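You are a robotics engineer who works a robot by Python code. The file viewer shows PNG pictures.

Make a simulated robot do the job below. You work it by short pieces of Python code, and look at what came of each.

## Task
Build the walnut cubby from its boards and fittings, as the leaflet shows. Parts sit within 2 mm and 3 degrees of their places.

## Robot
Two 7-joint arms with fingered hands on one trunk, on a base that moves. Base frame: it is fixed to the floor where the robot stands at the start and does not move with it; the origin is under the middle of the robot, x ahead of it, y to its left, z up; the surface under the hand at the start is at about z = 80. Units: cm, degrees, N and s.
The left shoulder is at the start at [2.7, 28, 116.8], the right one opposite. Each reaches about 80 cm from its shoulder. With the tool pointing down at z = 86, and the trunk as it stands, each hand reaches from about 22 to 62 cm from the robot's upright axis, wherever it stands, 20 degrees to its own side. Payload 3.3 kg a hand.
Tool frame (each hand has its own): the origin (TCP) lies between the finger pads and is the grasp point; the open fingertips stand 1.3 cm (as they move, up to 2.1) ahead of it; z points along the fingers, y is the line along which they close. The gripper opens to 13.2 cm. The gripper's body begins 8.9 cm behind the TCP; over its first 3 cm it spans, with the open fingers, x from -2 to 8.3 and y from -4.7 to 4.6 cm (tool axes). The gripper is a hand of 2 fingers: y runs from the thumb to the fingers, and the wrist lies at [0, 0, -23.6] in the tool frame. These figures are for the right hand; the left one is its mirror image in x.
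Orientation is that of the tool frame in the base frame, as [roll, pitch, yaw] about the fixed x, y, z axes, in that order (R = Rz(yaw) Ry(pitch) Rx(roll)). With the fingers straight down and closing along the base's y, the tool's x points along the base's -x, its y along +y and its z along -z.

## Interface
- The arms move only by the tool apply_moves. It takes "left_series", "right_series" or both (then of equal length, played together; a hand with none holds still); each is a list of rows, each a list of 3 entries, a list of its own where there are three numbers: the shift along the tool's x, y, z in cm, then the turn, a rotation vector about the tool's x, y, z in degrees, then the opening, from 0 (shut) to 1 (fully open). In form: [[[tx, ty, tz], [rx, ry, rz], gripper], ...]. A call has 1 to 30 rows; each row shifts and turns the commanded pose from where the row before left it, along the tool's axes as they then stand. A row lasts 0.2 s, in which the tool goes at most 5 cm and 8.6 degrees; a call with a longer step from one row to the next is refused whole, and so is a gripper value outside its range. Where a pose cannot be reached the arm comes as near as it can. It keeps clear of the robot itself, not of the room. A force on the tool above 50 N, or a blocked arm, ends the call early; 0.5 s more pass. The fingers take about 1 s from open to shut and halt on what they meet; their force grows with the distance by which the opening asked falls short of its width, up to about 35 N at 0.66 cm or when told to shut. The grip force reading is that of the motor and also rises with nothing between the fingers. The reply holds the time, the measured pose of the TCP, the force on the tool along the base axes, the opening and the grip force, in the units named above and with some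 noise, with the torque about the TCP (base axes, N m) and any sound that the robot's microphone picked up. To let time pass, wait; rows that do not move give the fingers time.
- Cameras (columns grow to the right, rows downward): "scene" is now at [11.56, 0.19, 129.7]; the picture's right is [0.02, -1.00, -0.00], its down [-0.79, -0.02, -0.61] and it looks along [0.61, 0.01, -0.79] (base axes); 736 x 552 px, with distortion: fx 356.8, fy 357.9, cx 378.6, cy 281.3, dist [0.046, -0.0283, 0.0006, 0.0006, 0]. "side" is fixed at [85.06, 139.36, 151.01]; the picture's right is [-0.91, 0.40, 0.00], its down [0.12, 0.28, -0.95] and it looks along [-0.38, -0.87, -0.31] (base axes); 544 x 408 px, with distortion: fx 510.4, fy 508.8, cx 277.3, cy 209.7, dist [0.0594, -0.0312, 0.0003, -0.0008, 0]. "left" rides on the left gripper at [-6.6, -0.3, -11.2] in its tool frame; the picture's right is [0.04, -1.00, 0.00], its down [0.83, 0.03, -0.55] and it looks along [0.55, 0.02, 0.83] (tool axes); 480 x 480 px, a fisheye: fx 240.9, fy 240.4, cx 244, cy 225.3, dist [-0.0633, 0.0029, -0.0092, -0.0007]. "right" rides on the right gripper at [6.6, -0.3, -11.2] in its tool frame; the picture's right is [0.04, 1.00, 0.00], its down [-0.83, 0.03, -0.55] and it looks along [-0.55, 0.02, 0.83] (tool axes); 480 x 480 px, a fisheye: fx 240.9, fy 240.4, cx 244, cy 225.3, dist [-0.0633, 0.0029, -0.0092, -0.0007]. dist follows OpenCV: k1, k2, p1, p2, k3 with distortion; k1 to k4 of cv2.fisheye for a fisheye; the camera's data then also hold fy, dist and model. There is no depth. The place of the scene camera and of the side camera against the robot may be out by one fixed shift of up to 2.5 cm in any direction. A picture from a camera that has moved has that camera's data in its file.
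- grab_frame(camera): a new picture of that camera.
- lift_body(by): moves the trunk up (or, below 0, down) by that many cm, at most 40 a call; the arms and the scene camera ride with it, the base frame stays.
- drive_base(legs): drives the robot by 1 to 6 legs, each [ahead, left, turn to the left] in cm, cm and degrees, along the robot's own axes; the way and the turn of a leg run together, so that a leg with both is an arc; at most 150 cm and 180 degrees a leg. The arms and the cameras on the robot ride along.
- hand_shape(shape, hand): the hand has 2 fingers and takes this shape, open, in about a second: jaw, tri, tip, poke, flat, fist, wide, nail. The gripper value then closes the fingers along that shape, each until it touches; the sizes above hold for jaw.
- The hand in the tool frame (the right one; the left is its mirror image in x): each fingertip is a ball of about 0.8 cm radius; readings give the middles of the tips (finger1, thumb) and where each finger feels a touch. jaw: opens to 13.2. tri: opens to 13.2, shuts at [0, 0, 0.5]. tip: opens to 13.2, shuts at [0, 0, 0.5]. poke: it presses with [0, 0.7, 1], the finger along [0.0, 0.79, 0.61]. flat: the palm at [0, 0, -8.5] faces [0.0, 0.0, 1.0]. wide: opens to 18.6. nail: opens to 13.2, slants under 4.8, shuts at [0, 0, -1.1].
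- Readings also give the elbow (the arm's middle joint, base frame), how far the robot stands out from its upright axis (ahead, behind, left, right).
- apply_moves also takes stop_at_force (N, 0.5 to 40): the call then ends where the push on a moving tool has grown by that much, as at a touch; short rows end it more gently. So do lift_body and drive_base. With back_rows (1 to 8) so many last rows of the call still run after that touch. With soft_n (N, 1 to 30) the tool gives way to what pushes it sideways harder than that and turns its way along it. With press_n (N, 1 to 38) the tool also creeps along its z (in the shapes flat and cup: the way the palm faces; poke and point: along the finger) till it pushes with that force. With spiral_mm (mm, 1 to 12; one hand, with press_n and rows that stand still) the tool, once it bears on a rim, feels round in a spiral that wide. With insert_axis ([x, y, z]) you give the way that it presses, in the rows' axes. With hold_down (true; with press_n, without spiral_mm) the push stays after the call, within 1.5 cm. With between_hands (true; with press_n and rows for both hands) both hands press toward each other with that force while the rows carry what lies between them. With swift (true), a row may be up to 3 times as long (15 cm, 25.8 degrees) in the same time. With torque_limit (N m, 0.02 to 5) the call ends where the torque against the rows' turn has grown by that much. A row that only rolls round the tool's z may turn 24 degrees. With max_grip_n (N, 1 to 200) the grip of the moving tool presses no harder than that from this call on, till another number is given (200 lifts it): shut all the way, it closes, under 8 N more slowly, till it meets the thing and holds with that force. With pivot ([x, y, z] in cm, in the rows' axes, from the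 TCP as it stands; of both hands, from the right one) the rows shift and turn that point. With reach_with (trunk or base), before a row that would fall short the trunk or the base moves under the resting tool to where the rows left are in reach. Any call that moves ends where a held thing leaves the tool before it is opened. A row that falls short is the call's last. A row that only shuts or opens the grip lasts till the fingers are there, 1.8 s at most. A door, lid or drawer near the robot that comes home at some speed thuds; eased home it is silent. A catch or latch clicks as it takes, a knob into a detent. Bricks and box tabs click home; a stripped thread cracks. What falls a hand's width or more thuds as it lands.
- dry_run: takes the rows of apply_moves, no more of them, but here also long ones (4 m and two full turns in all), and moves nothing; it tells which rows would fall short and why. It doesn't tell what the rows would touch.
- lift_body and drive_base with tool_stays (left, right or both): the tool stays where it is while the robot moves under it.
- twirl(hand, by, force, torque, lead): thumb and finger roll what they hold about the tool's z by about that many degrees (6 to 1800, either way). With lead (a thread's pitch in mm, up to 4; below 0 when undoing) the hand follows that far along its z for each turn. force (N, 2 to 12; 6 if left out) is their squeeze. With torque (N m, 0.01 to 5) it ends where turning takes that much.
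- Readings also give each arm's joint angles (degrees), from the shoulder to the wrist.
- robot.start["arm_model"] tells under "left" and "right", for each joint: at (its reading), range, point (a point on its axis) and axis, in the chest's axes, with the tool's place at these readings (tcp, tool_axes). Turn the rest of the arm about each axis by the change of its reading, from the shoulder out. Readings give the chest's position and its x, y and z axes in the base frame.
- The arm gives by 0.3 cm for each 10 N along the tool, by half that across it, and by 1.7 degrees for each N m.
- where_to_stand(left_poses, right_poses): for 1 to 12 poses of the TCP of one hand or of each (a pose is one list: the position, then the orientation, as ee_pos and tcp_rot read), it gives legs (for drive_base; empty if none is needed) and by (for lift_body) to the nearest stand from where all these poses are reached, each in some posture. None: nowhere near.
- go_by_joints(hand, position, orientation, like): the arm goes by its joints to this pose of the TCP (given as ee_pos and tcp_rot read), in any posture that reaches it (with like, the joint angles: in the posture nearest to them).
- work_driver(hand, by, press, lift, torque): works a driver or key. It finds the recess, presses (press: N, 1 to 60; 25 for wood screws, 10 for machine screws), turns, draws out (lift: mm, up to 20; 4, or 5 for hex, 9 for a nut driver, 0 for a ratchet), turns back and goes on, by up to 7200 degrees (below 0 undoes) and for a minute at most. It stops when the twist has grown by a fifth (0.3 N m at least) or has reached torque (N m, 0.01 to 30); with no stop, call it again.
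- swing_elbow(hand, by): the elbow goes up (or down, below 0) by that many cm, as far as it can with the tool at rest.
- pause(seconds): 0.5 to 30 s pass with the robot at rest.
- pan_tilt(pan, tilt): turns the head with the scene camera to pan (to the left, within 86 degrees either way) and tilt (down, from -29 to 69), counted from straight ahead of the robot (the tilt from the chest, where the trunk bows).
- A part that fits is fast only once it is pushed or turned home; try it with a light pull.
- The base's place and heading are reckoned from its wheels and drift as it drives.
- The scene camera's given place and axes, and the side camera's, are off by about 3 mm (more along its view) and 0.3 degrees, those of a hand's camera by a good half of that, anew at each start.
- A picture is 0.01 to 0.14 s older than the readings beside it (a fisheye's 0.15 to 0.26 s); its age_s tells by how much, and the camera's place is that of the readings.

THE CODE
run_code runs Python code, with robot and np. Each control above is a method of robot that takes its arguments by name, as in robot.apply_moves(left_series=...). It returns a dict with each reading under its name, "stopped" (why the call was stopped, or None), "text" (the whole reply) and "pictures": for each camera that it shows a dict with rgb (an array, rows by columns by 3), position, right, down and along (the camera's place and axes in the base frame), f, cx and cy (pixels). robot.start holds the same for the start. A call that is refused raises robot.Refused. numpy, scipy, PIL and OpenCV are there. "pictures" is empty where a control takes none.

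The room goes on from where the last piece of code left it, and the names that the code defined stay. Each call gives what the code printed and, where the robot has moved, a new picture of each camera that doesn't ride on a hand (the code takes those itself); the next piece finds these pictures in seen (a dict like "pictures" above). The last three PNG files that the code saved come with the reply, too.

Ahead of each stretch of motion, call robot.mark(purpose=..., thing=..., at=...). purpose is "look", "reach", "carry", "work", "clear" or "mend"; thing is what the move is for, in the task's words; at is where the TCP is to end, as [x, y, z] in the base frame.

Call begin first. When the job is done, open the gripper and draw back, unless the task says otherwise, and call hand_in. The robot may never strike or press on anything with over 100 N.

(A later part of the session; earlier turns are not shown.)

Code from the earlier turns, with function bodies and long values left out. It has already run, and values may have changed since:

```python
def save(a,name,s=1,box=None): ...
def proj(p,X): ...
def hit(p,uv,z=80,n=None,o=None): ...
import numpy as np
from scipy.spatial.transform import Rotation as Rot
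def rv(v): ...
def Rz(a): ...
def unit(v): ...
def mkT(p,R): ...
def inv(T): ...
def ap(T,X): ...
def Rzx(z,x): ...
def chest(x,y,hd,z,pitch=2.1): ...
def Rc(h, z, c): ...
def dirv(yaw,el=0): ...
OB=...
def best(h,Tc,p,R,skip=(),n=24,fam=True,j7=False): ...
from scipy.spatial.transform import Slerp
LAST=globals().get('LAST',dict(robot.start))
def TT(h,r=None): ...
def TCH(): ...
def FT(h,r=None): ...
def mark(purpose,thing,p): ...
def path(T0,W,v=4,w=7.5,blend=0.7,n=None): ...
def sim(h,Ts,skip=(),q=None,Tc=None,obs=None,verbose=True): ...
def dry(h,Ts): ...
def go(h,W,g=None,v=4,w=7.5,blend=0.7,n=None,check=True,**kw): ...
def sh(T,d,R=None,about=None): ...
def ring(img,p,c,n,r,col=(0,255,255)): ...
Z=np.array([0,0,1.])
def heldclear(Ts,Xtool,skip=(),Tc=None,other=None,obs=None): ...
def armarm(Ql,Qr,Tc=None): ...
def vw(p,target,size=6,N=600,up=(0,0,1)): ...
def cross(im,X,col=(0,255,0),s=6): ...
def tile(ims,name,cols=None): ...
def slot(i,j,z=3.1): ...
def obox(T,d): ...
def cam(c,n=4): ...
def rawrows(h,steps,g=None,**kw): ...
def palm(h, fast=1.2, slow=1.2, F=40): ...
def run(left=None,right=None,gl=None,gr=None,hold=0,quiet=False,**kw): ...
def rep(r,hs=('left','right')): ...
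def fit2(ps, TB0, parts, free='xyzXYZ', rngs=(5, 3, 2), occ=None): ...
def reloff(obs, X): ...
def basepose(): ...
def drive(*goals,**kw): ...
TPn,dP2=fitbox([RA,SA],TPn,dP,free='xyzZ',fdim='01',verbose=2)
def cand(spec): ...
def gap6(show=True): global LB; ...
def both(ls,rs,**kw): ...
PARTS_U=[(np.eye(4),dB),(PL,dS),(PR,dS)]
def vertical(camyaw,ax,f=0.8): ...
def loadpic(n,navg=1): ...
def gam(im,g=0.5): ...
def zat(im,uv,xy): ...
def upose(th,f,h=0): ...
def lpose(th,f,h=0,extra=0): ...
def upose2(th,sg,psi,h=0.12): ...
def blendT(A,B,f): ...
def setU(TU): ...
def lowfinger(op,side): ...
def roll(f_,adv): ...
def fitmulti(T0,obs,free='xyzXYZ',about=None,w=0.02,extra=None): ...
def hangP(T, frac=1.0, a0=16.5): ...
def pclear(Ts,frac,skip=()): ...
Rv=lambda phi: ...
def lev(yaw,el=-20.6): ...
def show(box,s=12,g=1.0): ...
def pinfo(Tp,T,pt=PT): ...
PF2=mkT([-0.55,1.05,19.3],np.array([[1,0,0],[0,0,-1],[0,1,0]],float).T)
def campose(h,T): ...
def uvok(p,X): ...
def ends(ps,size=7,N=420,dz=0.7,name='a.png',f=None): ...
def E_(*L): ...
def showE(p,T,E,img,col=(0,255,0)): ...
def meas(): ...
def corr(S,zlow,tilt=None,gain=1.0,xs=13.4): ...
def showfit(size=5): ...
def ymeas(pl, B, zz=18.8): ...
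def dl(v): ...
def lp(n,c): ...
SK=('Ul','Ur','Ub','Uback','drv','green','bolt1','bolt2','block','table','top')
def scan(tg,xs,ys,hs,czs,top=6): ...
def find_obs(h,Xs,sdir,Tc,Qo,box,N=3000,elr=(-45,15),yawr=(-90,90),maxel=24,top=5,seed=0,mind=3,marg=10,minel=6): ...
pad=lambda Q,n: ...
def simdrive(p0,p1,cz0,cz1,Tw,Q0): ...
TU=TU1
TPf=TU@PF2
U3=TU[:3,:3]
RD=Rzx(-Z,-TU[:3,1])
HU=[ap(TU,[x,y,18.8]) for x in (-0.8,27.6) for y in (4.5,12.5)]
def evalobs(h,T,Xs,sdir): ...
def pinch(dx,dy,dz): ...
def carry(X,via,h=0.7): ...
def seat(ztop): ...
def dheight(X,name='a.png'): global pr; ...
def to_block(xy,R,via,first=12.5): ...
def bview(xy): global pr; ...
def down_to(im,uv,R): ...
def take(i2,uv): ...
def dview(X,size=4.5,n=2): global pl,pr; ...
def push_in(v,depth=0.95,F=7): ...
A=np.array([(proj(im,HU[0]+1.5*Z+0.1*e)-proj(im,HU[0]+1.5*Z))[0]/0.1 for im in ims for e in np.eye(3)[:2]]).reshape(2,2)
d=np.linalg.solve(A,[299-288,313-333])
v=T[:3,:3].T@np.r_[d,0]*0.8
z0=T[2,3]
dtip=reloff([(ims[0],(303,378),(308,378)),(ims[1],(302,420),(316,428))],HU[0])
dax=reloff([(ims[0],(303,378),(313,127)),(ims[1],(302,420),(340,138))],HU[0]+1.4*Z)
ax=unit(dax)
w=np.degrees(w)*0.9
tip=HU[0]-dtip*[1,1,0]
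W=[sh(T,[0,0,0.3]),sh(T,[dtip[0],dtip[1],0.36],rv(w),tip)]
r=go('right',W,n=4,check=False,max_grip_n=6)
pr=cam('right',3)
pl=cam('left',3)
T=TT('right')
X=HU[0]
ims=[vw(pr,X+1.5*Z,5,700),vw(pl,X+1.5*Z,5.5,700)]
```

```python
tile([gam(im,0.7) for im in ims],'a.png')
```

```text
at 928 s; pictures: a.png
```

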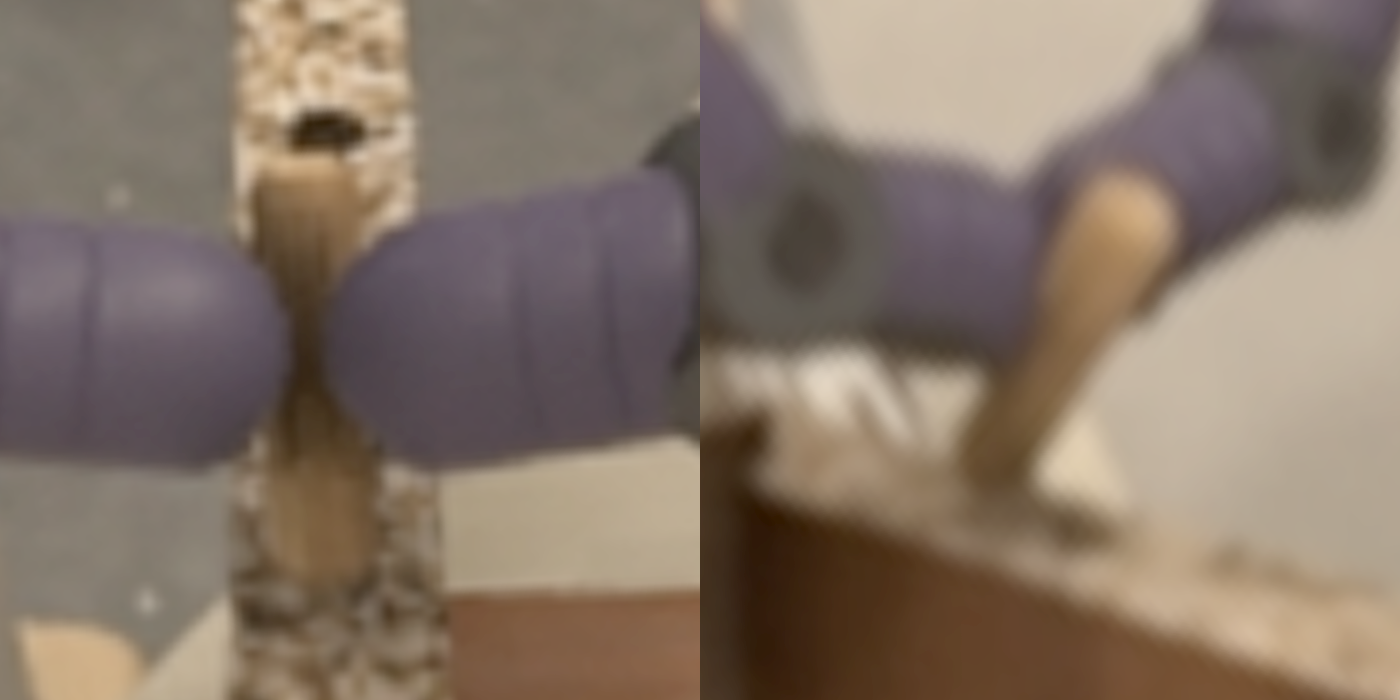

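```python
dax=reloff([(ims[0],(322,577),(307,162)),(ims[1],(293,470),(432,205))],HU[0]+1.5*Z);print(np.linalg.norm(dax))
tipL=hit(ims[1],(293,470),n=U3[:,0],o=HU[0]+U3[:,0]*-0.12);holeL=hit(ims[1],(375,527),n=U3[:,0],o=HU[0]);print('tip-hole',(U3.T@(tipL-holeL)).round(2))
ax=unit(dax);w=np.cross(ax,Z);w=unit(w)*np.degrees(np.arcsin(np.linalg.norm(w)));print(w,np.linalg.norm(w))
T=TT('right');tip=HU[0]+[-0.1,0.0,0]+(tipL-holeL);DLT=ap(inv(T),tip);print('tip in tool',DLT,'axis',T[:3,:3].T@ax)
T1=sh(T,(holeL-tipL)+[0,0,0.7],rv(w),tip)
Ts=path(T,[sh(T,[0,0,0.3]),T1],w=5);sim('right',Ts);print(dry('right',Ts+[sh(T1,[0,0,-1.3])]))
```

```text
offset [-0.97  1.27  2.58] res [ 0.06  0.06  0.08 -0.04]
3.0323499434842014
tip-hole [-0.12 -1.03  0.19]
[25.23 19.23 -0.  ] 31.71831468891885
tip in tool [ 0.65 -0.17  0.89] axis [-0.65 -0.01 -0.76]
sim right n 8 err 0.0@2 clear 3.5 Uback@7 margin 3 j4@2 qend [  93.   64. -113.  136.  -38.    4.  -27.]
every row is in reach
right fingertips at the last pose, as now bent (base frame): [[39.3, 17.4, 101.4], [41.0, 18.1, 101.4]]
at 928 s; pictures: scene, side
```

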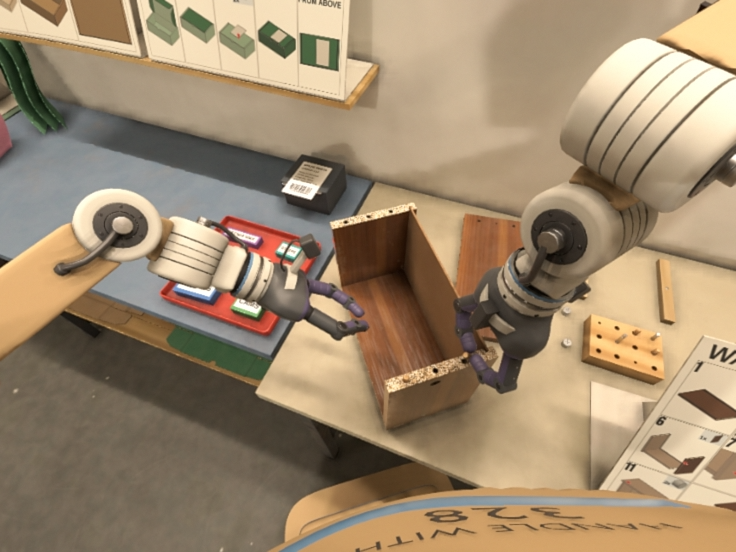

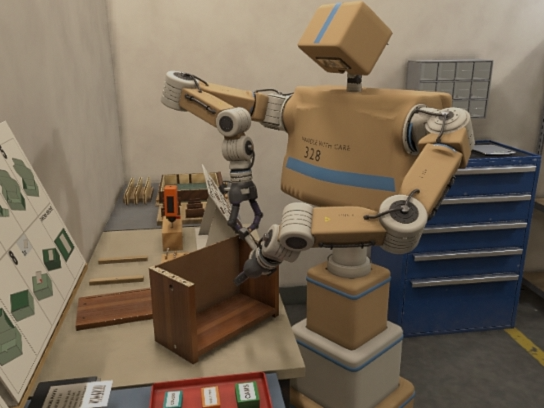

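```python
r=run(right=Ts,hold=1)
def dview(X,size=4.5,n=2):
    global pr,pl
    pr=cam('right',n);pl=cam('left',n);T=TT('right')
    ims=[vw(pr,X+1.5*Z,size+0.5,700),vw(pl,X+1.5*Z,size+1,700)]
    tile([gam(im,0.75) for im in ims],'a.png');return ims
ims=dview(HU[0],n=3)
```

```text
t 930.4 stopped: None chest z 131.47 {'right_touch': [[-0.42, 0.34, -0.4], [-0.28, -0.51, -0.36]]}
  right p [ 34.56  26.22 101.64] z [-0.38, 0.525, -0.762] y [-0.805, -0.593, -0.007] F [-1.1 -0.3 -0.2] M [ 0.03 -0.03  0.03] open 0.09 gf 6.3 tips [[0.03, 0.78, -1.1], [-0.02, -1.06, -1.08]] q [92, 64, -111, 136, -38, 3, -26]
at 930 s; pictures: scene, side, a.png
```

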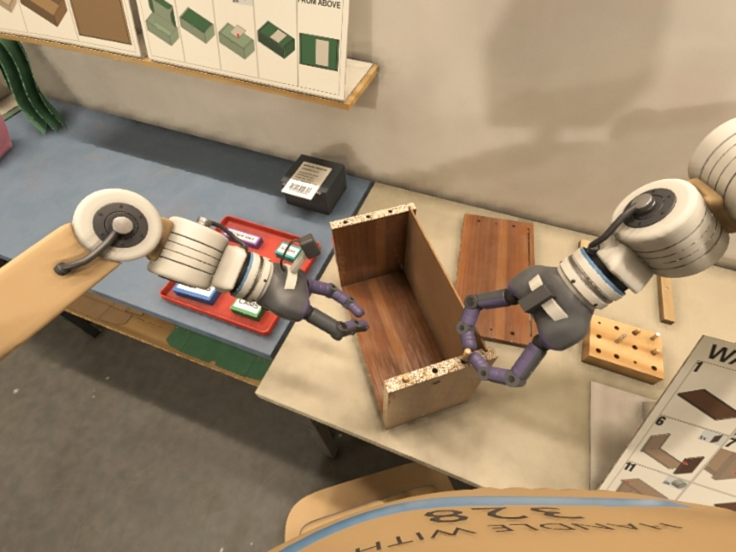

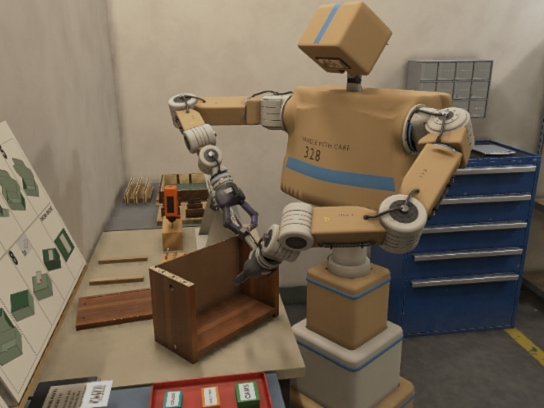

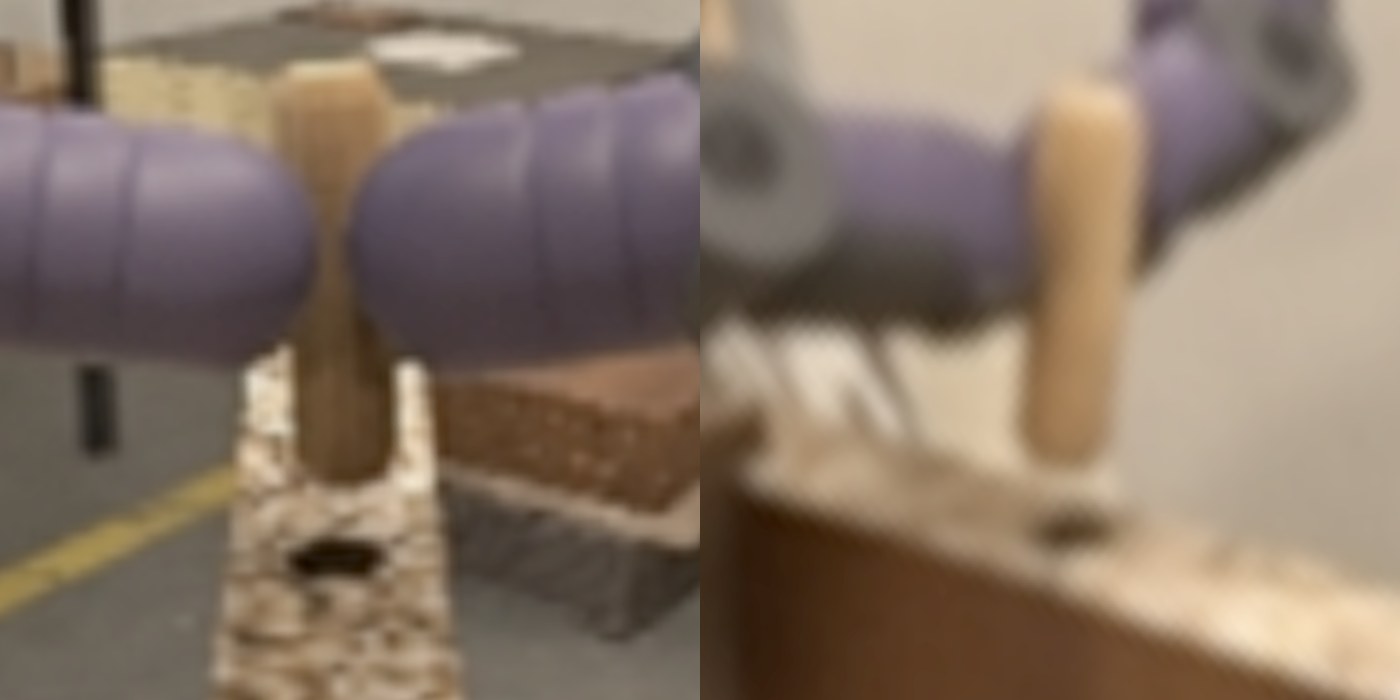

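```python
def align(ims,X,tip,top,hole,h=0.2,gain=0.9):
    d=reloff([(ims[k],tip[k],hole[k]) for k in (0,1)],X+0.3*Z);ax=unit(reloff([(ims[k],tip[k],top[k]) for k in (0,1)],X+1.8*Z))
    w=np.degrees(np.cross(ax,Z))*gain;print('tilt',w.round(1))
    T=TT('right');tp=ap(T,DLT);return sh(T,d+[0,0,h],rv(w),tp)
T1=align(ims,HU[0],[(346,471),(363,455)],[(330,70),(390,98)],[(340,559),(378,527)],h=0.22)
r=go('right',T1,n=3,check=False)
ims=dview(HU[0],n=3)
```

```text
offset [-0.09 -0.02 -0.67] res [-0.04 -0.05 -0.04  0.04]
offset [-0.2   0.08  2.94] res [-0. -0. -0.  0.]
tilt [ 1.4  3.5 -0. ]
t 931.2 stopped: None chest z 131.47 {'right_touch': [[-0.45, 0.3, -0.43], [-0.35, -0.45, -0.4]]}
  right p [ 34.49  26.24 101.41] z [-0.423, 0.542, -0.726] y [-0.805, -0.592, 0.028] F [-0.7 -0.   0.1] M [0.01 0.01 0.  ] open 0.06 gf 6.0 tips [[0.03, 0.78, -1.1], [-0.02, -1.06, -1.08]] q [89, 65, -111, 134, -36, 7, -29]
at 931 s; pictures: scene, side, a.png
```

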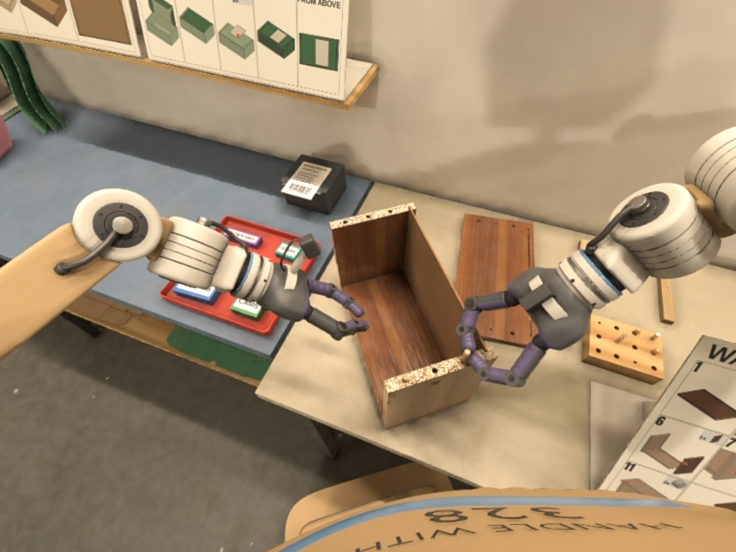

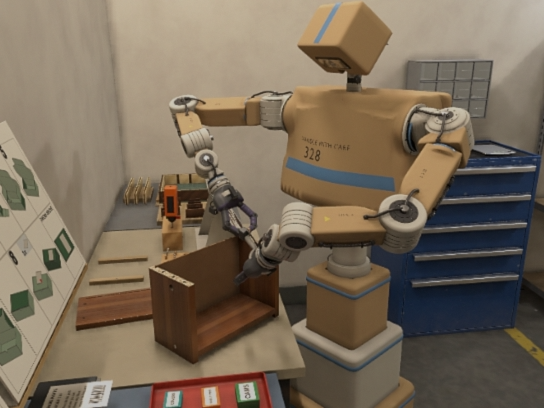

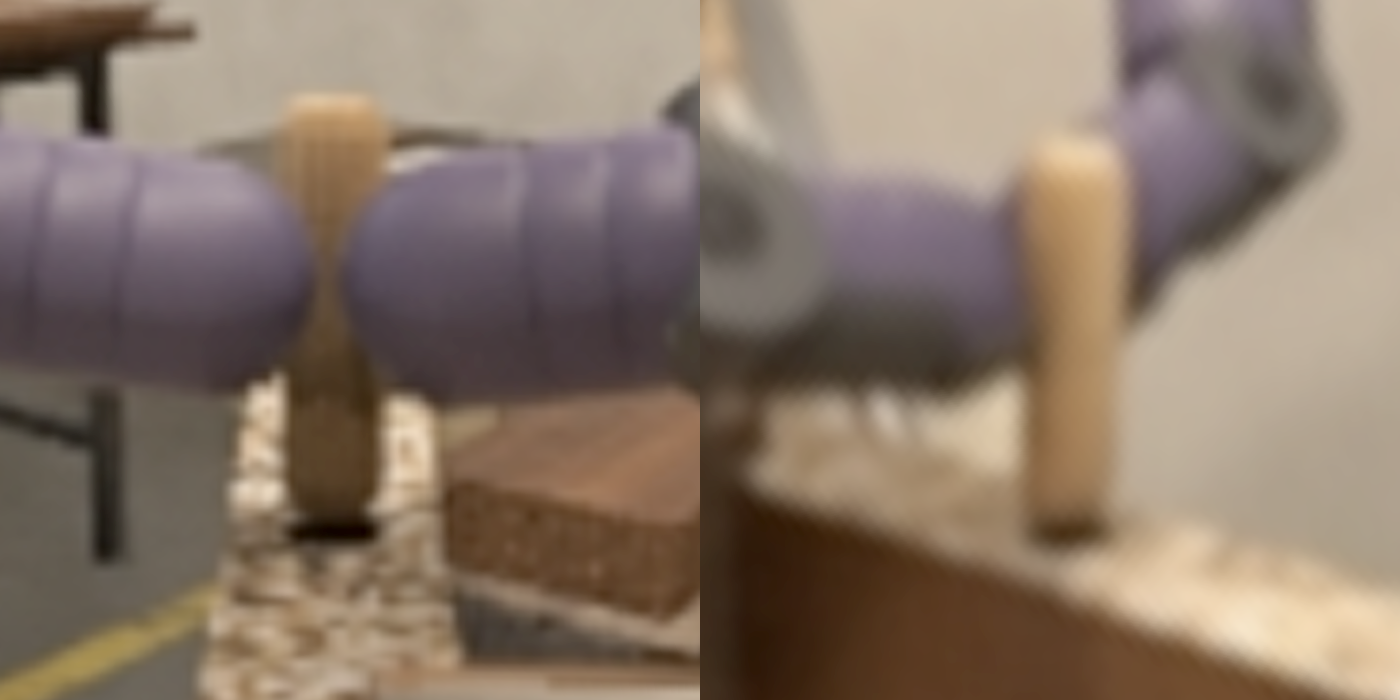

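```python
d=reloff([(ims[0],(333,511),(335,529)),(ims[1],(368,513),(377,527))],HU[0]+0.1*Z)
T=TT('right');R_=T[:3,:3].T;z0=T[2,3]
mark("work","dowel",HU[0]+0.6*Z)
r=rawrows('right',[R_@[d[0],d[1],0],[0,0,0]]+[R_@[0,0,-0.1]]*6,stop_at_force=4)
print('went',round(z0-TT('right')[2,3],2),'F',FT('right')[0].round(1),r['stopped'] and 'stopped',r.get('right_touch'),r['right_opening'],TT('right')[:3,3].round(2))
ims=dview(HU[0],n=3)
```

```text
offset [-0.04  0.04 -0.14] res [-0.02 -0.03 -0.02  0.03]
went 0.6 F [1.  0.2 3.5] None [[-0.32, 0.31, -0.36], [-0.34, -0.56, -0.43]] 0.07 [ 34.5   26.32 100.81]
at 933 s; pictures: scene, side, a.png
```

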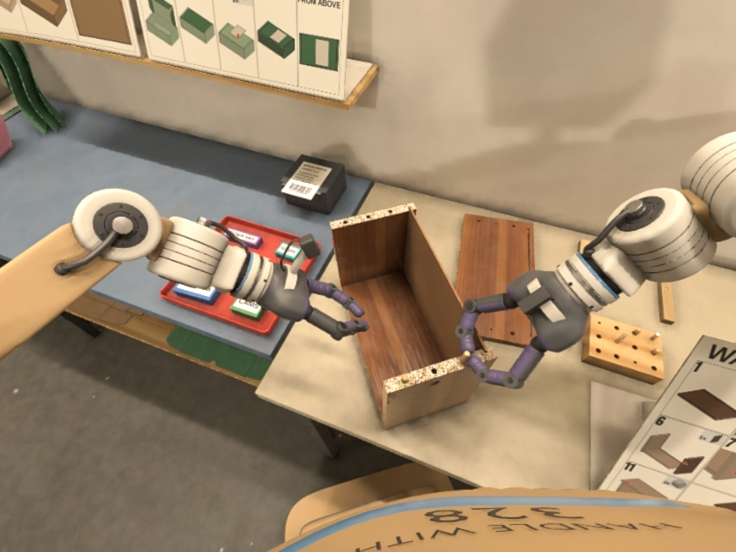

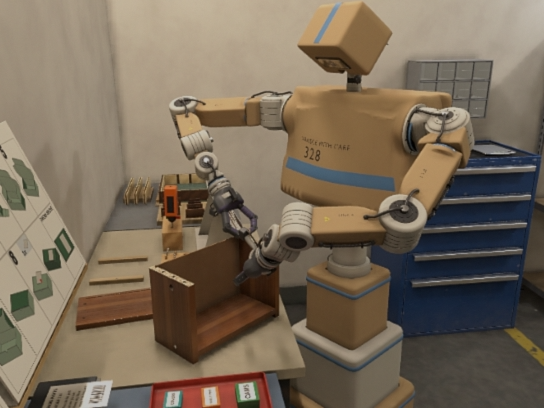

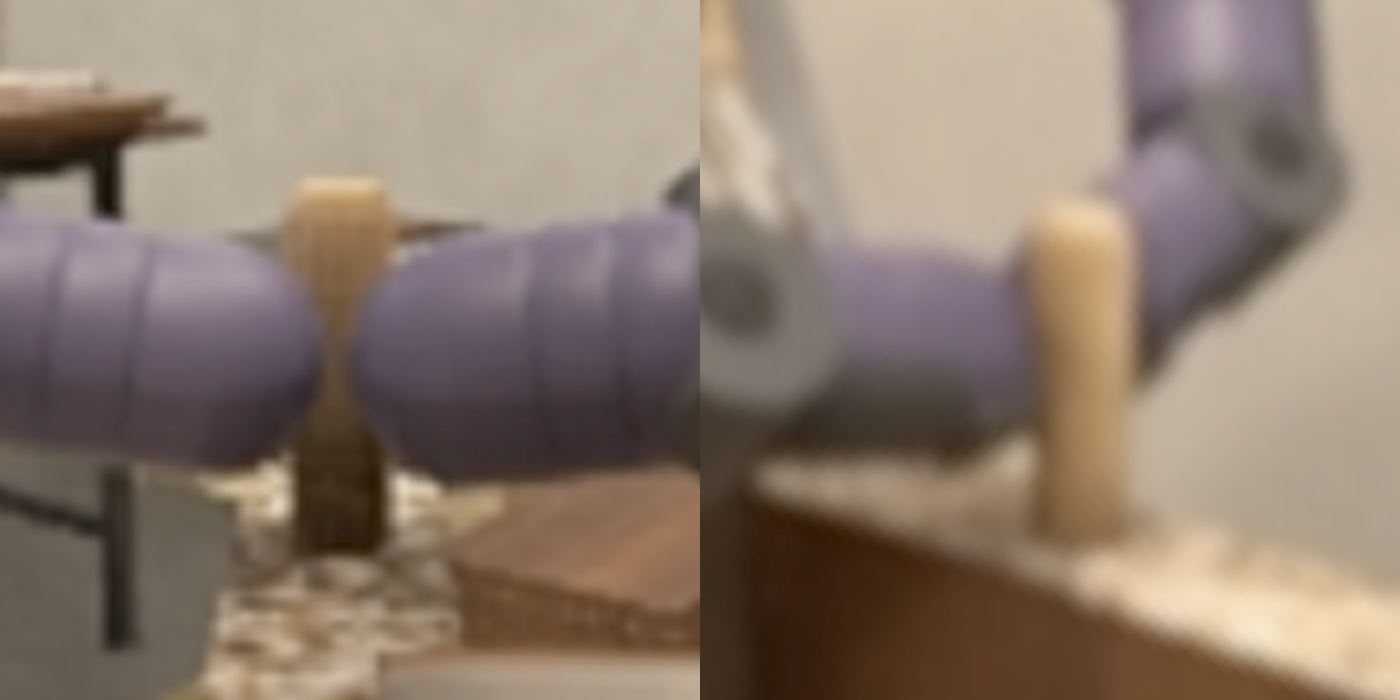

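```python
r=rawrows('right',[R_@[0,0,-0.1]]*2,stop_at_force=4);print(FT('right')[0].round(1),TT('right')[:3,3].round(2))
T=TT('right');Xh=ap(T,[0.65,-0.17,0.89]);print(Xh)
Xs=np.array([Xh[0],Xh[1],0])*0.5+np.array([*(HU[0]+[-0.1,0.1,0])[:2],0])*0.5
T1=mkT(Xs+[0,0,102.5],RD);T2=mkT(Xs+[0,0,102.55+0.9-8.95],RD)
Ts=[T,sh(T,[0,0,0.2]),sh(T,[0,0,0.5])]+path(sh(T,[0,0,0.5]),[T1,T2],v=2.5,w=8)
sim('right',Ts);t=dry('right',Ts);print(t)
if 'short' not in t:
    r=run(right=Ts,gr=0.75,hold=1)
    pr=cam('right',2);pl=cam('left',2);tile([vw(pl,HU[0]+1.5*Z,8,500),vw(pr,HU[0]+1.5*Z,8,500)],'a.png')
```

```text
[1.8 0.2 5. ] [ 34.61  26.34 100.75]
[34.64 26.54 99.65]
sim right n 14 err 0.0@5 clear 2.1 Uback@0 margin 5 j4@6 qend [  97.   14. -117.  127.  -66.   -9.   16.]
every row is in reach
right fingertips at the last pose, as now bent (base frame): [[39.0, 18.1, 95.4], [40.6, 18.9, 95.4]]
t 939.3 stopped: None chest z 131.58 {}
  right p [34.64 26.33 94.32] z [-0.002, 0.0, -1.0] y [-0.795, -0.606, 0.002] F [-0.3 -0.8 -0.4] M [-0.01 -0.01  0.  ] open 9.74 gf 0.1 tips [[-0.02, 5.69, 0.52], [-0.01, -5.77, 0.44]] q [96, 14, -116, 128, -66, -10, 16]
at 939 s; pictures: scene, side, a.png
```

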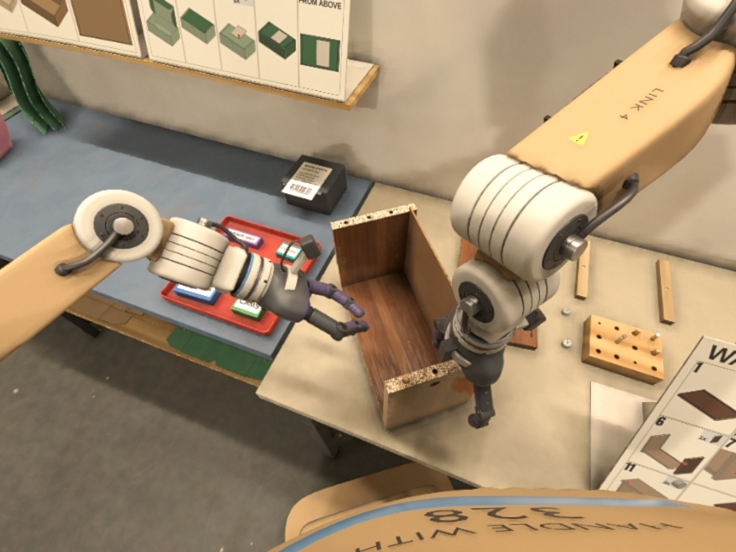

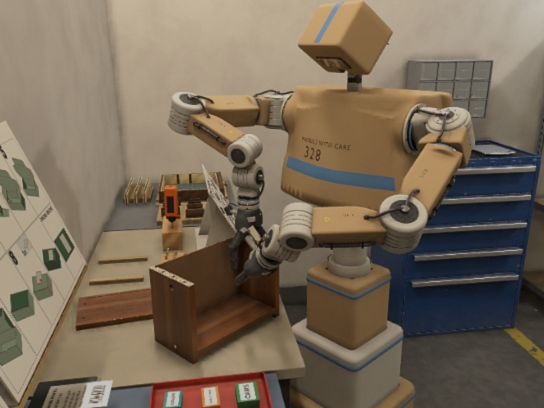

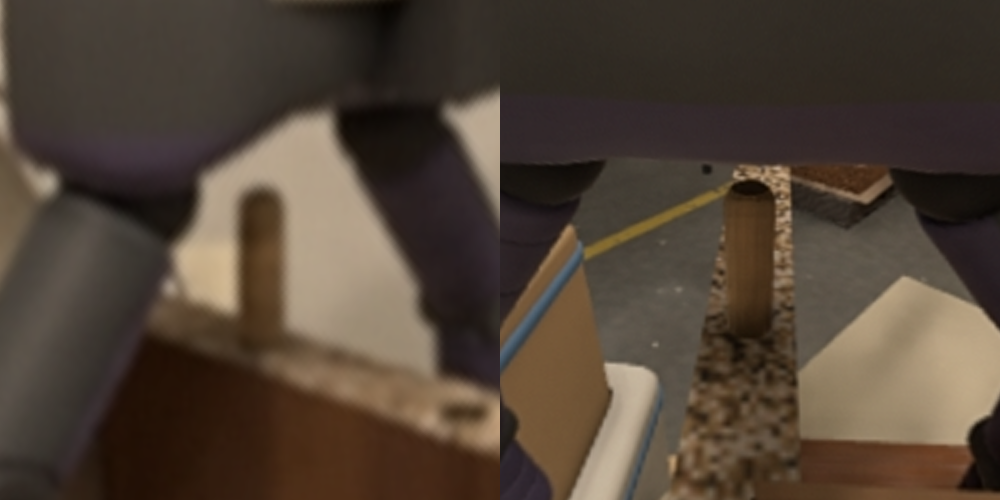

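```python
r=palm('right',fast=2.4,slow=1.8,F=40)
pl=cam('left',3);i2=vw(pl,HU[0]+0.5*Z,4,600)
for h_ in (0,1.05): ring(i2['rgb'],i2,HU[0]+[0,0,h_],Z,0.4)
save(i2,'a.png')
```

```text
went 2.36 p [34.63 26.4  91.96] F [0.5 0.7 6.2] [-0.09  0.08  0.02] stopped in row 24 (right hand): the force on the tool changed by as much as was asked; the commanded pose now lies on the row's line, as far along as the tool got
at 945 s; pictures: scene, side, a.png
```

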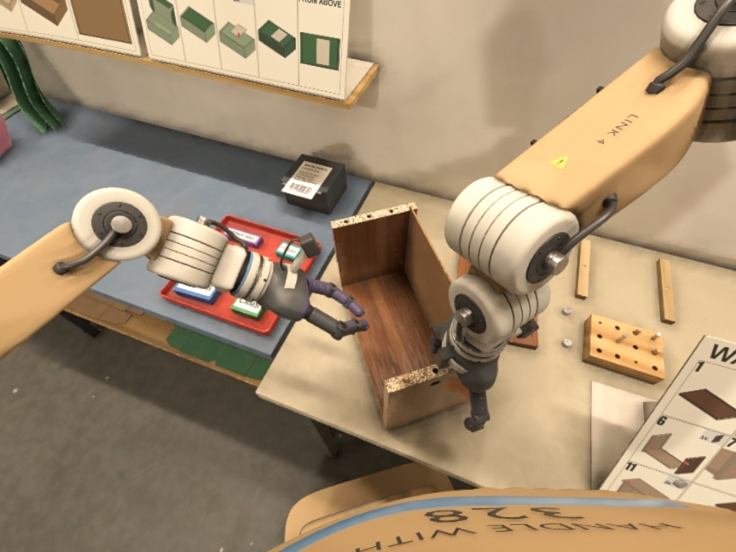

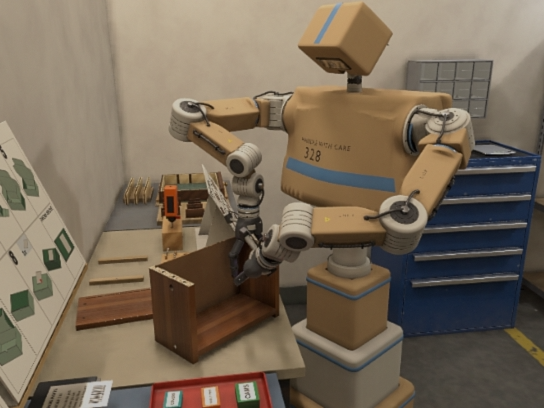

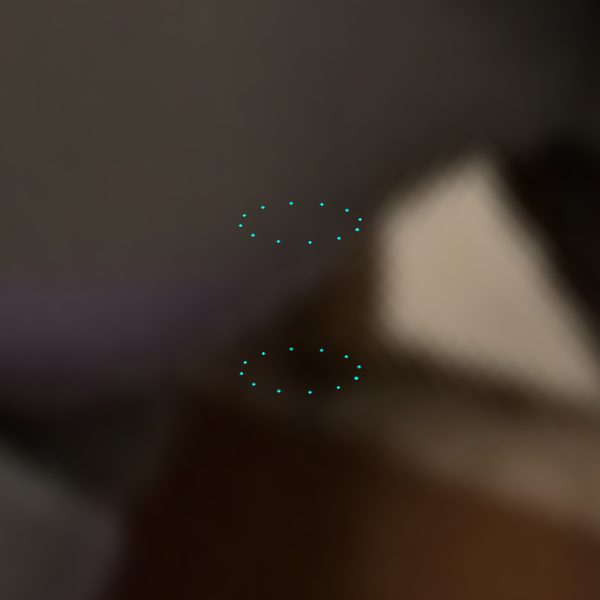

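```python
Pb=(6,29,38);Tcb=chest(*Pb,131.3);Tl=TT('left');T0=TT('right')
RX=Rv(-90)
W=[sh(T0,[0,0,12.5]),mkT([46,17,104],Slerp([0,1],Rot.from_matrix([T0[:3,:3],RX]))(0.4).as_matrix()),mkT([55.5,-8,93],Rz(-4.6)@RX)]
TsR=path(T0,W,v=4,w=8,blend=0.5);Qr,E,c=sim('right',TsR);heldclear(TsR[4:],np.array([[0,0,0],[0,5.8,0.5],[0,-5.8,0.5]]))
ToF=mkT([43.5,40.0,99.3],Rc('left',dirv(-18,-27),Z)@Rz(9));evalobs('left',ToF,[HU[2]+0.5*Z,HU[3]+0.5*Z],U3[:,1])
TsL=path(Tl,[ToF],n=len(TsR));Ql,E,c=sim('left',TsL);heldclear(TsL,np.array([[0,1.5,0.5],[0,-1.5,0.5],[0,5,-4],[0,-5,-4]]));armarm(Ql,Qr)
Q0=simdrive(basepose(),Pb,131.3,131.3,{'left':ToF},{'left':Ql[-1]})
print((Tcb@inv(TCH())@W[-1])[:3,3])
Qo=np.array([best('right',Tcb,p,RD,skip=SK)[1] for p in (HU[2]+2*Z,HU[3]+2*Z,HU[2]-8*Z,HU[3]-8*Z)]);armarm(Q0['left'][None].repeat(4,0),Qo,Tcb)
print(dry('left',TsL).split('\n')[0],dry('right',TsR).split('\n')[0])
```

```text
sim right n 16 err 0.0@13 clear 1.9 leaf@10 margin 7 j4@4 qend [ 111.   90. -131.  101.  -71.   -4.  -42.]
held {'leaf': (4.6, 6), 'sup1': (5.8, 8), 'Ur': (4.3, 0), 'Uback': (3.4, 0)}
  uv [151. 111.] dist 23.2 el 25 az-U 31 px/mm 0.97
  uv [ 91. 175.] dist 20.7 el 28 az-U 9 px/mm 1.19
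sim left n 16 err 0.0@13 clear 4.9 self@15 margin 19 j5@0 qend [ 33.  15. -70. 104.  -7. -43. 124.]
held {}
arm-arm 11.5@1
left [(0.0, 5.2, 'self'), (0.0, 4.8, 'self'), (0.0, 4.3, 'self'), (0.0, 3.9, 'self'), (0.0, 3.4, 'self'), (0.0, 2.9, 'self'), (0.0, 2.4, 'self')] [ 34.   7. -75. 102.  -3. -46. 119.]
[58.4  -0.72 92.39]
arm-arm 5.5@1
every row is in reach every row is in reach
at 945 s; pictures: scene, side
```

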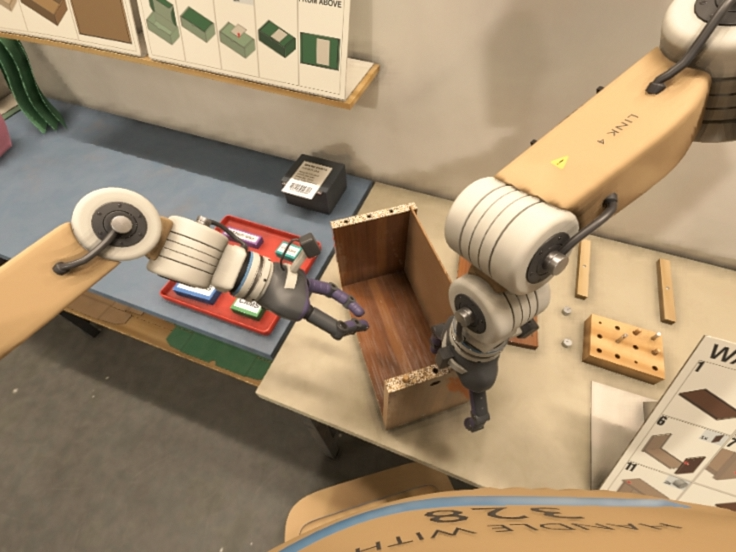

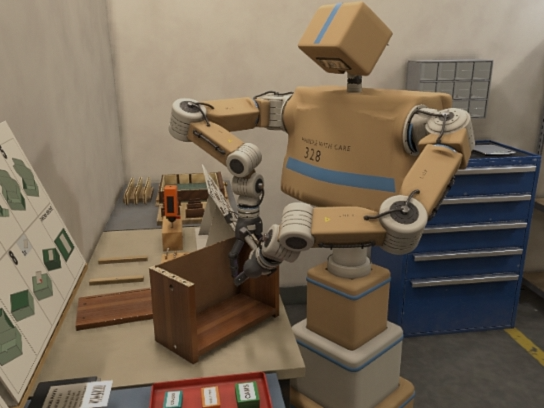

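```python
mark("reach","dowel",slot(2,2,0))
S_=Slerp([0,1],Rot.from_matrix([T0[:3,:3],Rz(-4.6)@RX]))
W=[sh(T0,[0,0,12.5]),mkT([47,20,104],S_(0.3).as_matrix()),mkT([56,5,99],S_(0.7).as_matrix()),mkT([55.5,-8,93],Rz(-4.6)@RX)]
TsR=path(T0,W,v=4,w=8,blend=0.6);Qr,E,c=sim('right',TsR);t=dry('right',TsR);print(t.split('\n')[0])
if 'short' not in t:
    r=run(left=path(Tl,[ToF],n=len(TsR)),right=TsR,gr=[0.75]*6+[0.15])
    r=drive(Pb,tool_stays='left');rep(r)
    psc=cam('scene',3);pl=cam('left',3);pr=cam('right',3);tile([pl,pr],'a.png')
    TU1=fit2([psc],TU,PARTS_U,free='xyzZ',rngs=(6,4,3,2),occ=[obox(TPf,dP2)])
```

```text
sim right n 17 err 0.0@14 clear 2.3 Uback@0 margin 9 j4@3 qend [ 113.   90. -132.  101.  -71.   -4.  -42.]
every row is in reach
t 949.2 stopped: None chest z 131.47 {}
  left p [43.45 39.96 99.27] z [0.846, -0.279, -0.455] y [0.376, 0.916, 0.137] F [-0.4 -0.3  0.2] M [ 0.01  0.   -0.03] open 1.3 gf 0.0 tips [[-0.06, 1.52, 0.61], [0.0, -1.53, 0.52]] q [32, 15, -70, 105, -6, -43, 123]
  right p [55.18 -8.05 93.04] z [-0.006, -0.008, -1.0] y [-0.997, 0.082, 0.005] F [ 0.2  0.6 -0.5] M [ 0.   -0.01 -0.02] open 1.96 gf 0.0 tips [[0.01, 1.8, -1.1], [-0.07, -1.83, -1.13]] q [109, 90, -128, 102, -72, -4, -41]
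base [ 6.57 28.96 38.1 ] None None
t 950.5 stopped: None chest z 131.38 {}
  left p [43.52 39.8  99.03] z [0.847, -0.269, -0.459] y [0.367, 0.92, 0.138] F [ 0.4  0.3 -0.3] M [ 0.03  0.02 -0.04] open 1.3 gf 0.0 tips [[-0.06, 1.52, 0.61], [0.0, -1.53, 0.52]] q [32, 7, -75, 103, -2, -46, 118]
  right p [59.06 -0.04 92.92] z [-0.005, -0.012, -1.0] y [-1.0, 0.002, 0.005] F [-0.   1.   0.6] M [-0.03 -0.01  0.  ] open 1.96 gf 0.2 tips [[0.01, 1.8, -1.1], [-0.07, -1.83, -1.13]] q [109, 91, -128, 102, -72, -4, -41]
fit2 n 222 mad 0.20 shift [-0.13  0.1  -0.14] turn [0.   0.   0.15]
at 950 s; pictures: scene, side, a.png
```

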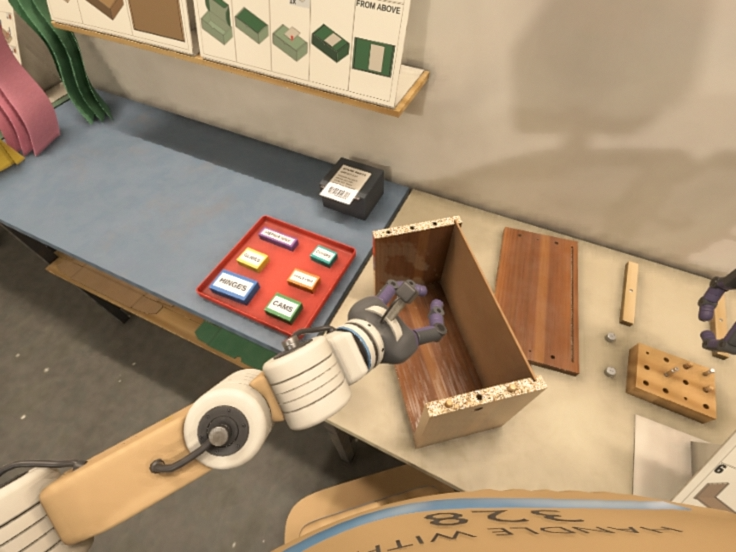

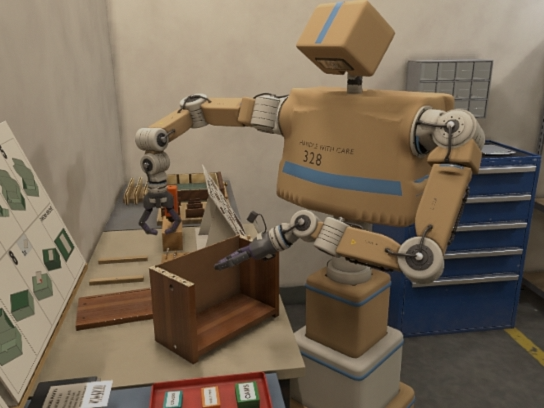

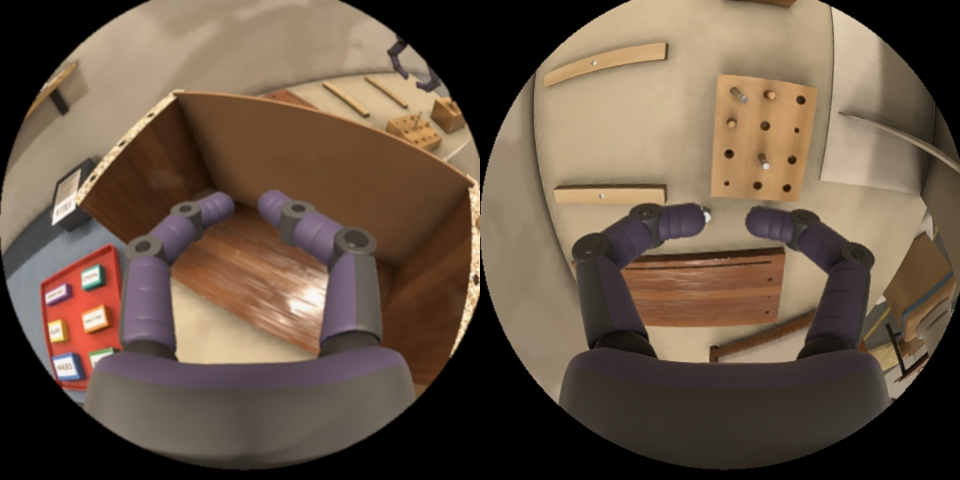

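```python
TU1[2,3]=81.2;TU=TU1;setU(TU);TPf=TU@PF2;OB['Uback']=obox(TPf,dP2);U3=TU[:3,:3];RD=Rzx(-Z,-TU[:3,1])
HU=[ap(TU,[x,y,18.8]) for x in (-0.8,27.6) for y in (4.5,12.5)]
im=vw(pr,[57,-5,84],10,800,up=(0,1,0));save(im,'a.png');tile([vw(pl,HU[2],6,450),vw(pl,HU[3],6,450)],'b.png')
```

```text
at 950 s; pictures: a.png, b.png
```

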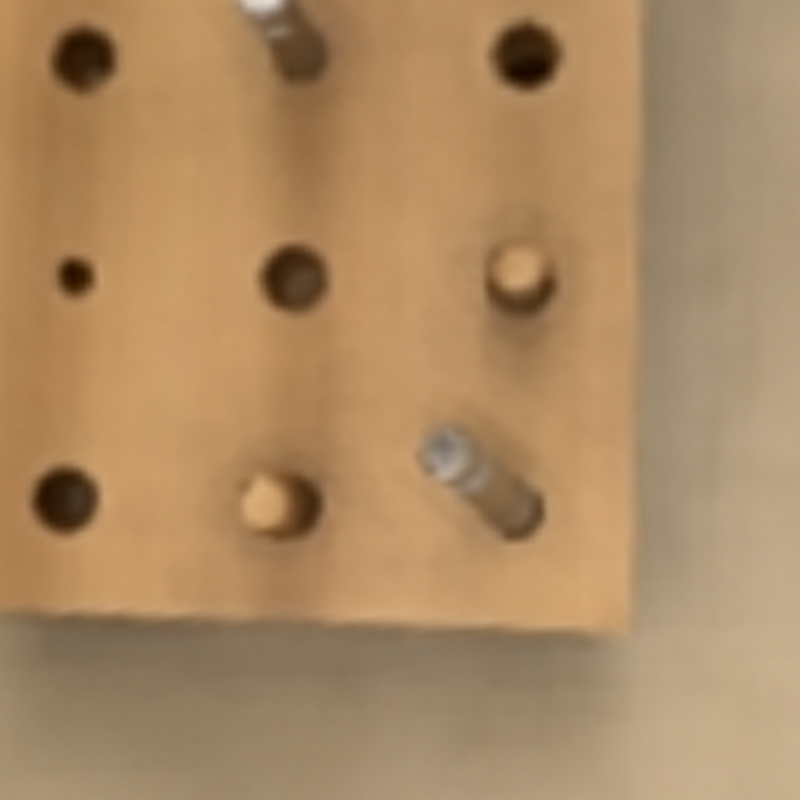

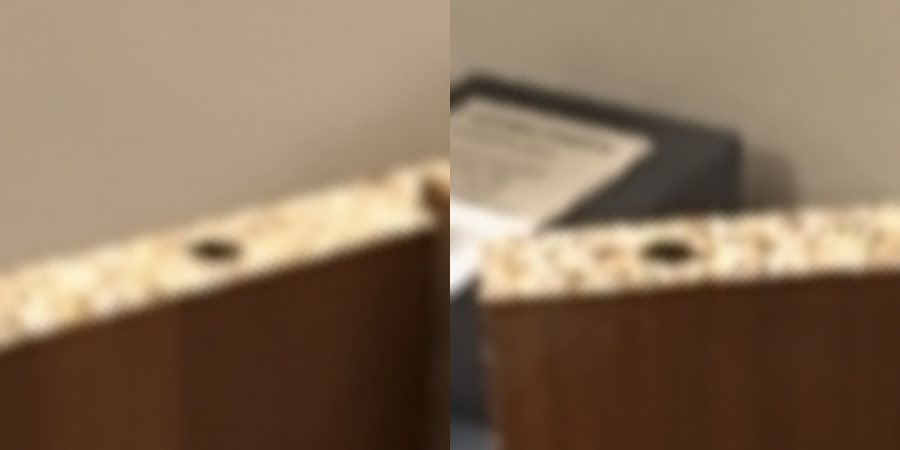

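```python
X22=hit(im,(519,264),84.4);X13=hit(im,(262,504),84.4);Bh=hit(im,(446,452),86.4);Bb=hit(im,(517,513),83.15);print(X22,X13,Bh,Bb)
def down_touch(Xd,R,via=()):
    T1=mkT([Xd[0],Xd[1],88],R);T2=mkT([Xd[0],Xd[1],83.7],R)
    r=go('right',list(via)+[T1,T2],v=2,blend=0.5,quiet=True)
    r=rawrows('right',[[0,0,0.12]]*10,stop_at_force=3)
    p=cam('right',3);T=TT('right');print(T[:3,3].round(2),FT('right')[0].round(1),r['stopped'] and 'stopped',r.get('right_touch'))
    i2=vw(p,ap(T,[0,0,-0.9]),5,600,up=-T[:3,0]);cross(i2,ap(T,[0,0,T[2,3]-84.4]));save(i2,'a.png');return i2
i2=down_touch(X22,RX)
```

```text
[58.51 -3.38 84.4 ] [55.34 -6.3  84.4 ] [57.8  -5.76 86.4 ] [58.41 -6.4  83.15]
[58.61 -3.39 82.87] [ 0.5 -0.1  0. ] stopped None
at 956 s; pictures: scene, side, a.png
```

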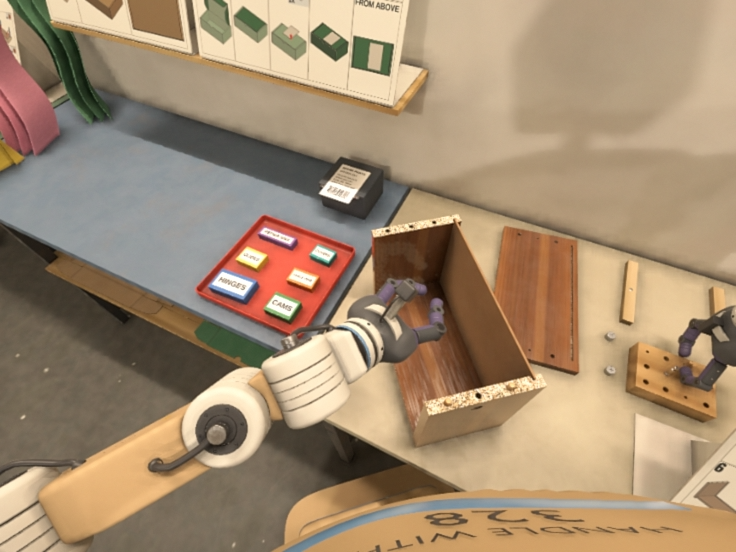

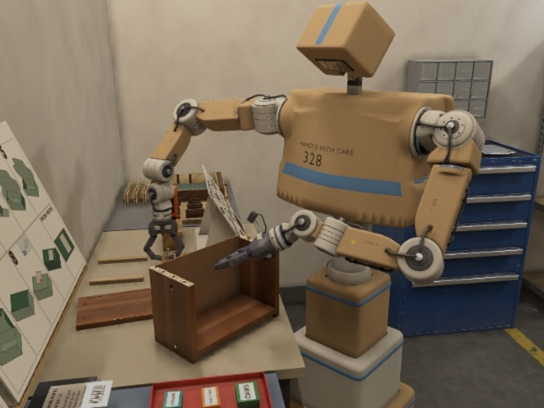

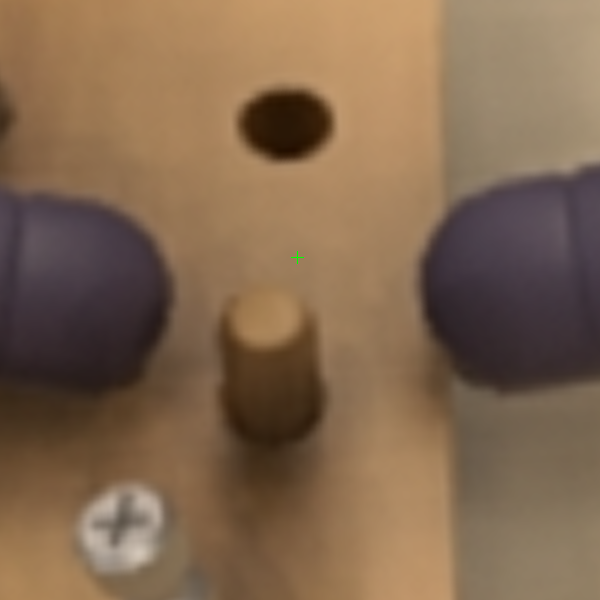

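```python
T=TT('right')
for z in (82.7,83.15,83.6):
    a=hit(i2,(286,124),z);b=hit(i2,(273,401),z);print(z,a.round(2),b.round(2),np.linalg.norm(a-b).round(2),'top',ap(inv(T),hit(i2,(268,318),z+1.25)).round(2),'base',ap(inv(T),b).round(2))
print(hit(im,(526,56),83.15),hit(im,(521,280),83.15),hit(im,(294,277),83.15))
pr=cam('right',3);save(pr,'a.png',2)
```

```text
82.7 [58.43 -0.6  82.7 ] [58.33 -3.75 82.7 ] 3.15 top [ 0.29  0.25 -1.08] base [0.37 0.27 0.17]
83.15 [58.45 -0.98 83.15] [58.36 -4.   83.15] 3.03 top [ 0.57  0.23 -1.53] base [ 0.61  0.25 -0.28]
83.6 [58.47 -1.35 83.6 ] [58.38 -4.25 83.6 ] 2.9 top [ 0.85  0.2  -1.98] base [ 0.86  0.22 -0.73]
[58.56 -0.42 83.15] [58.48 -3.39 83.15] [55.49 -3.29 83.15]
at 956 s; pictures: a.png
```

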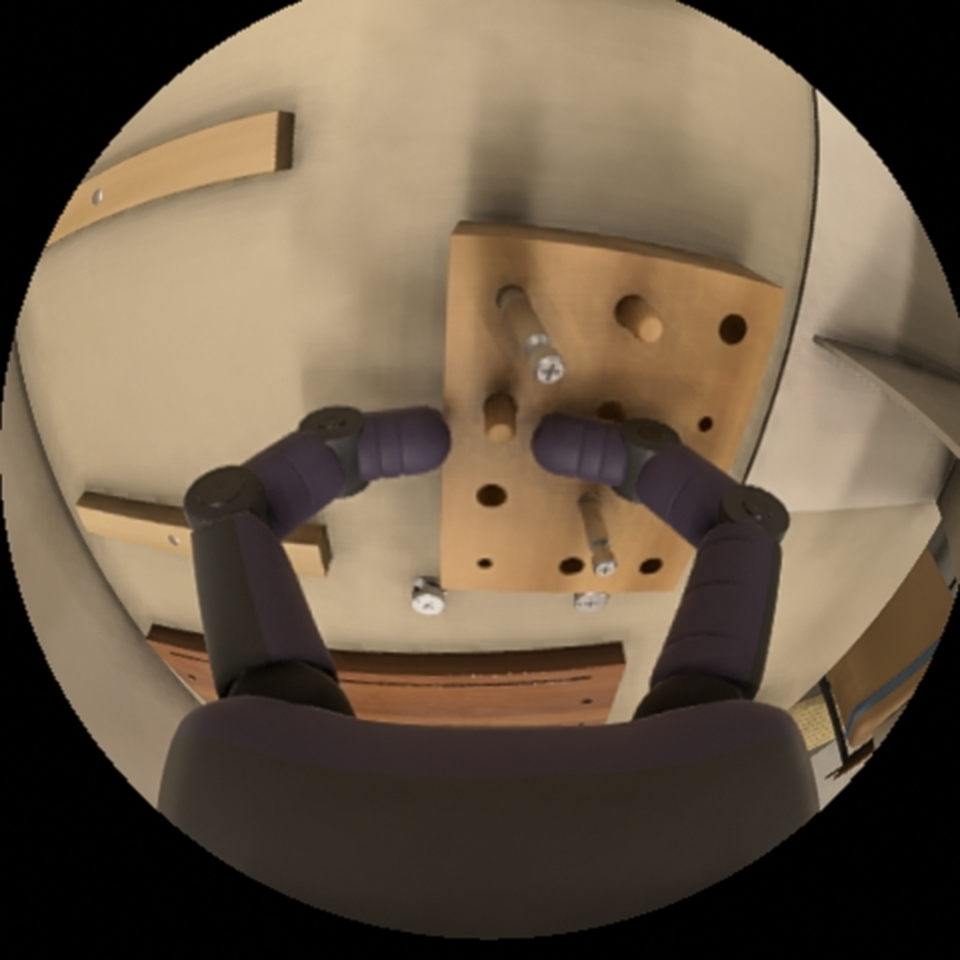

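```python
r=rawrows('right',[[0.28,0.11,-0.08],[0.29,0.12,0],[0,0,0]])
def gview():
    p=cam('right',3);T=TT('right');i2=vw(p,ap(T,[0,0,-0.9]),5,600,up=-T[:3,0]);cross(i2,ap(T,[0,0,T[2,3]-84.4]));save(i2,'a.png');print(T[:3,3].round(2));return i2
i2=gview()
```

```text
[58.3  -4.   82.88]
at 957 s; pictures: scene, side, a.png
```

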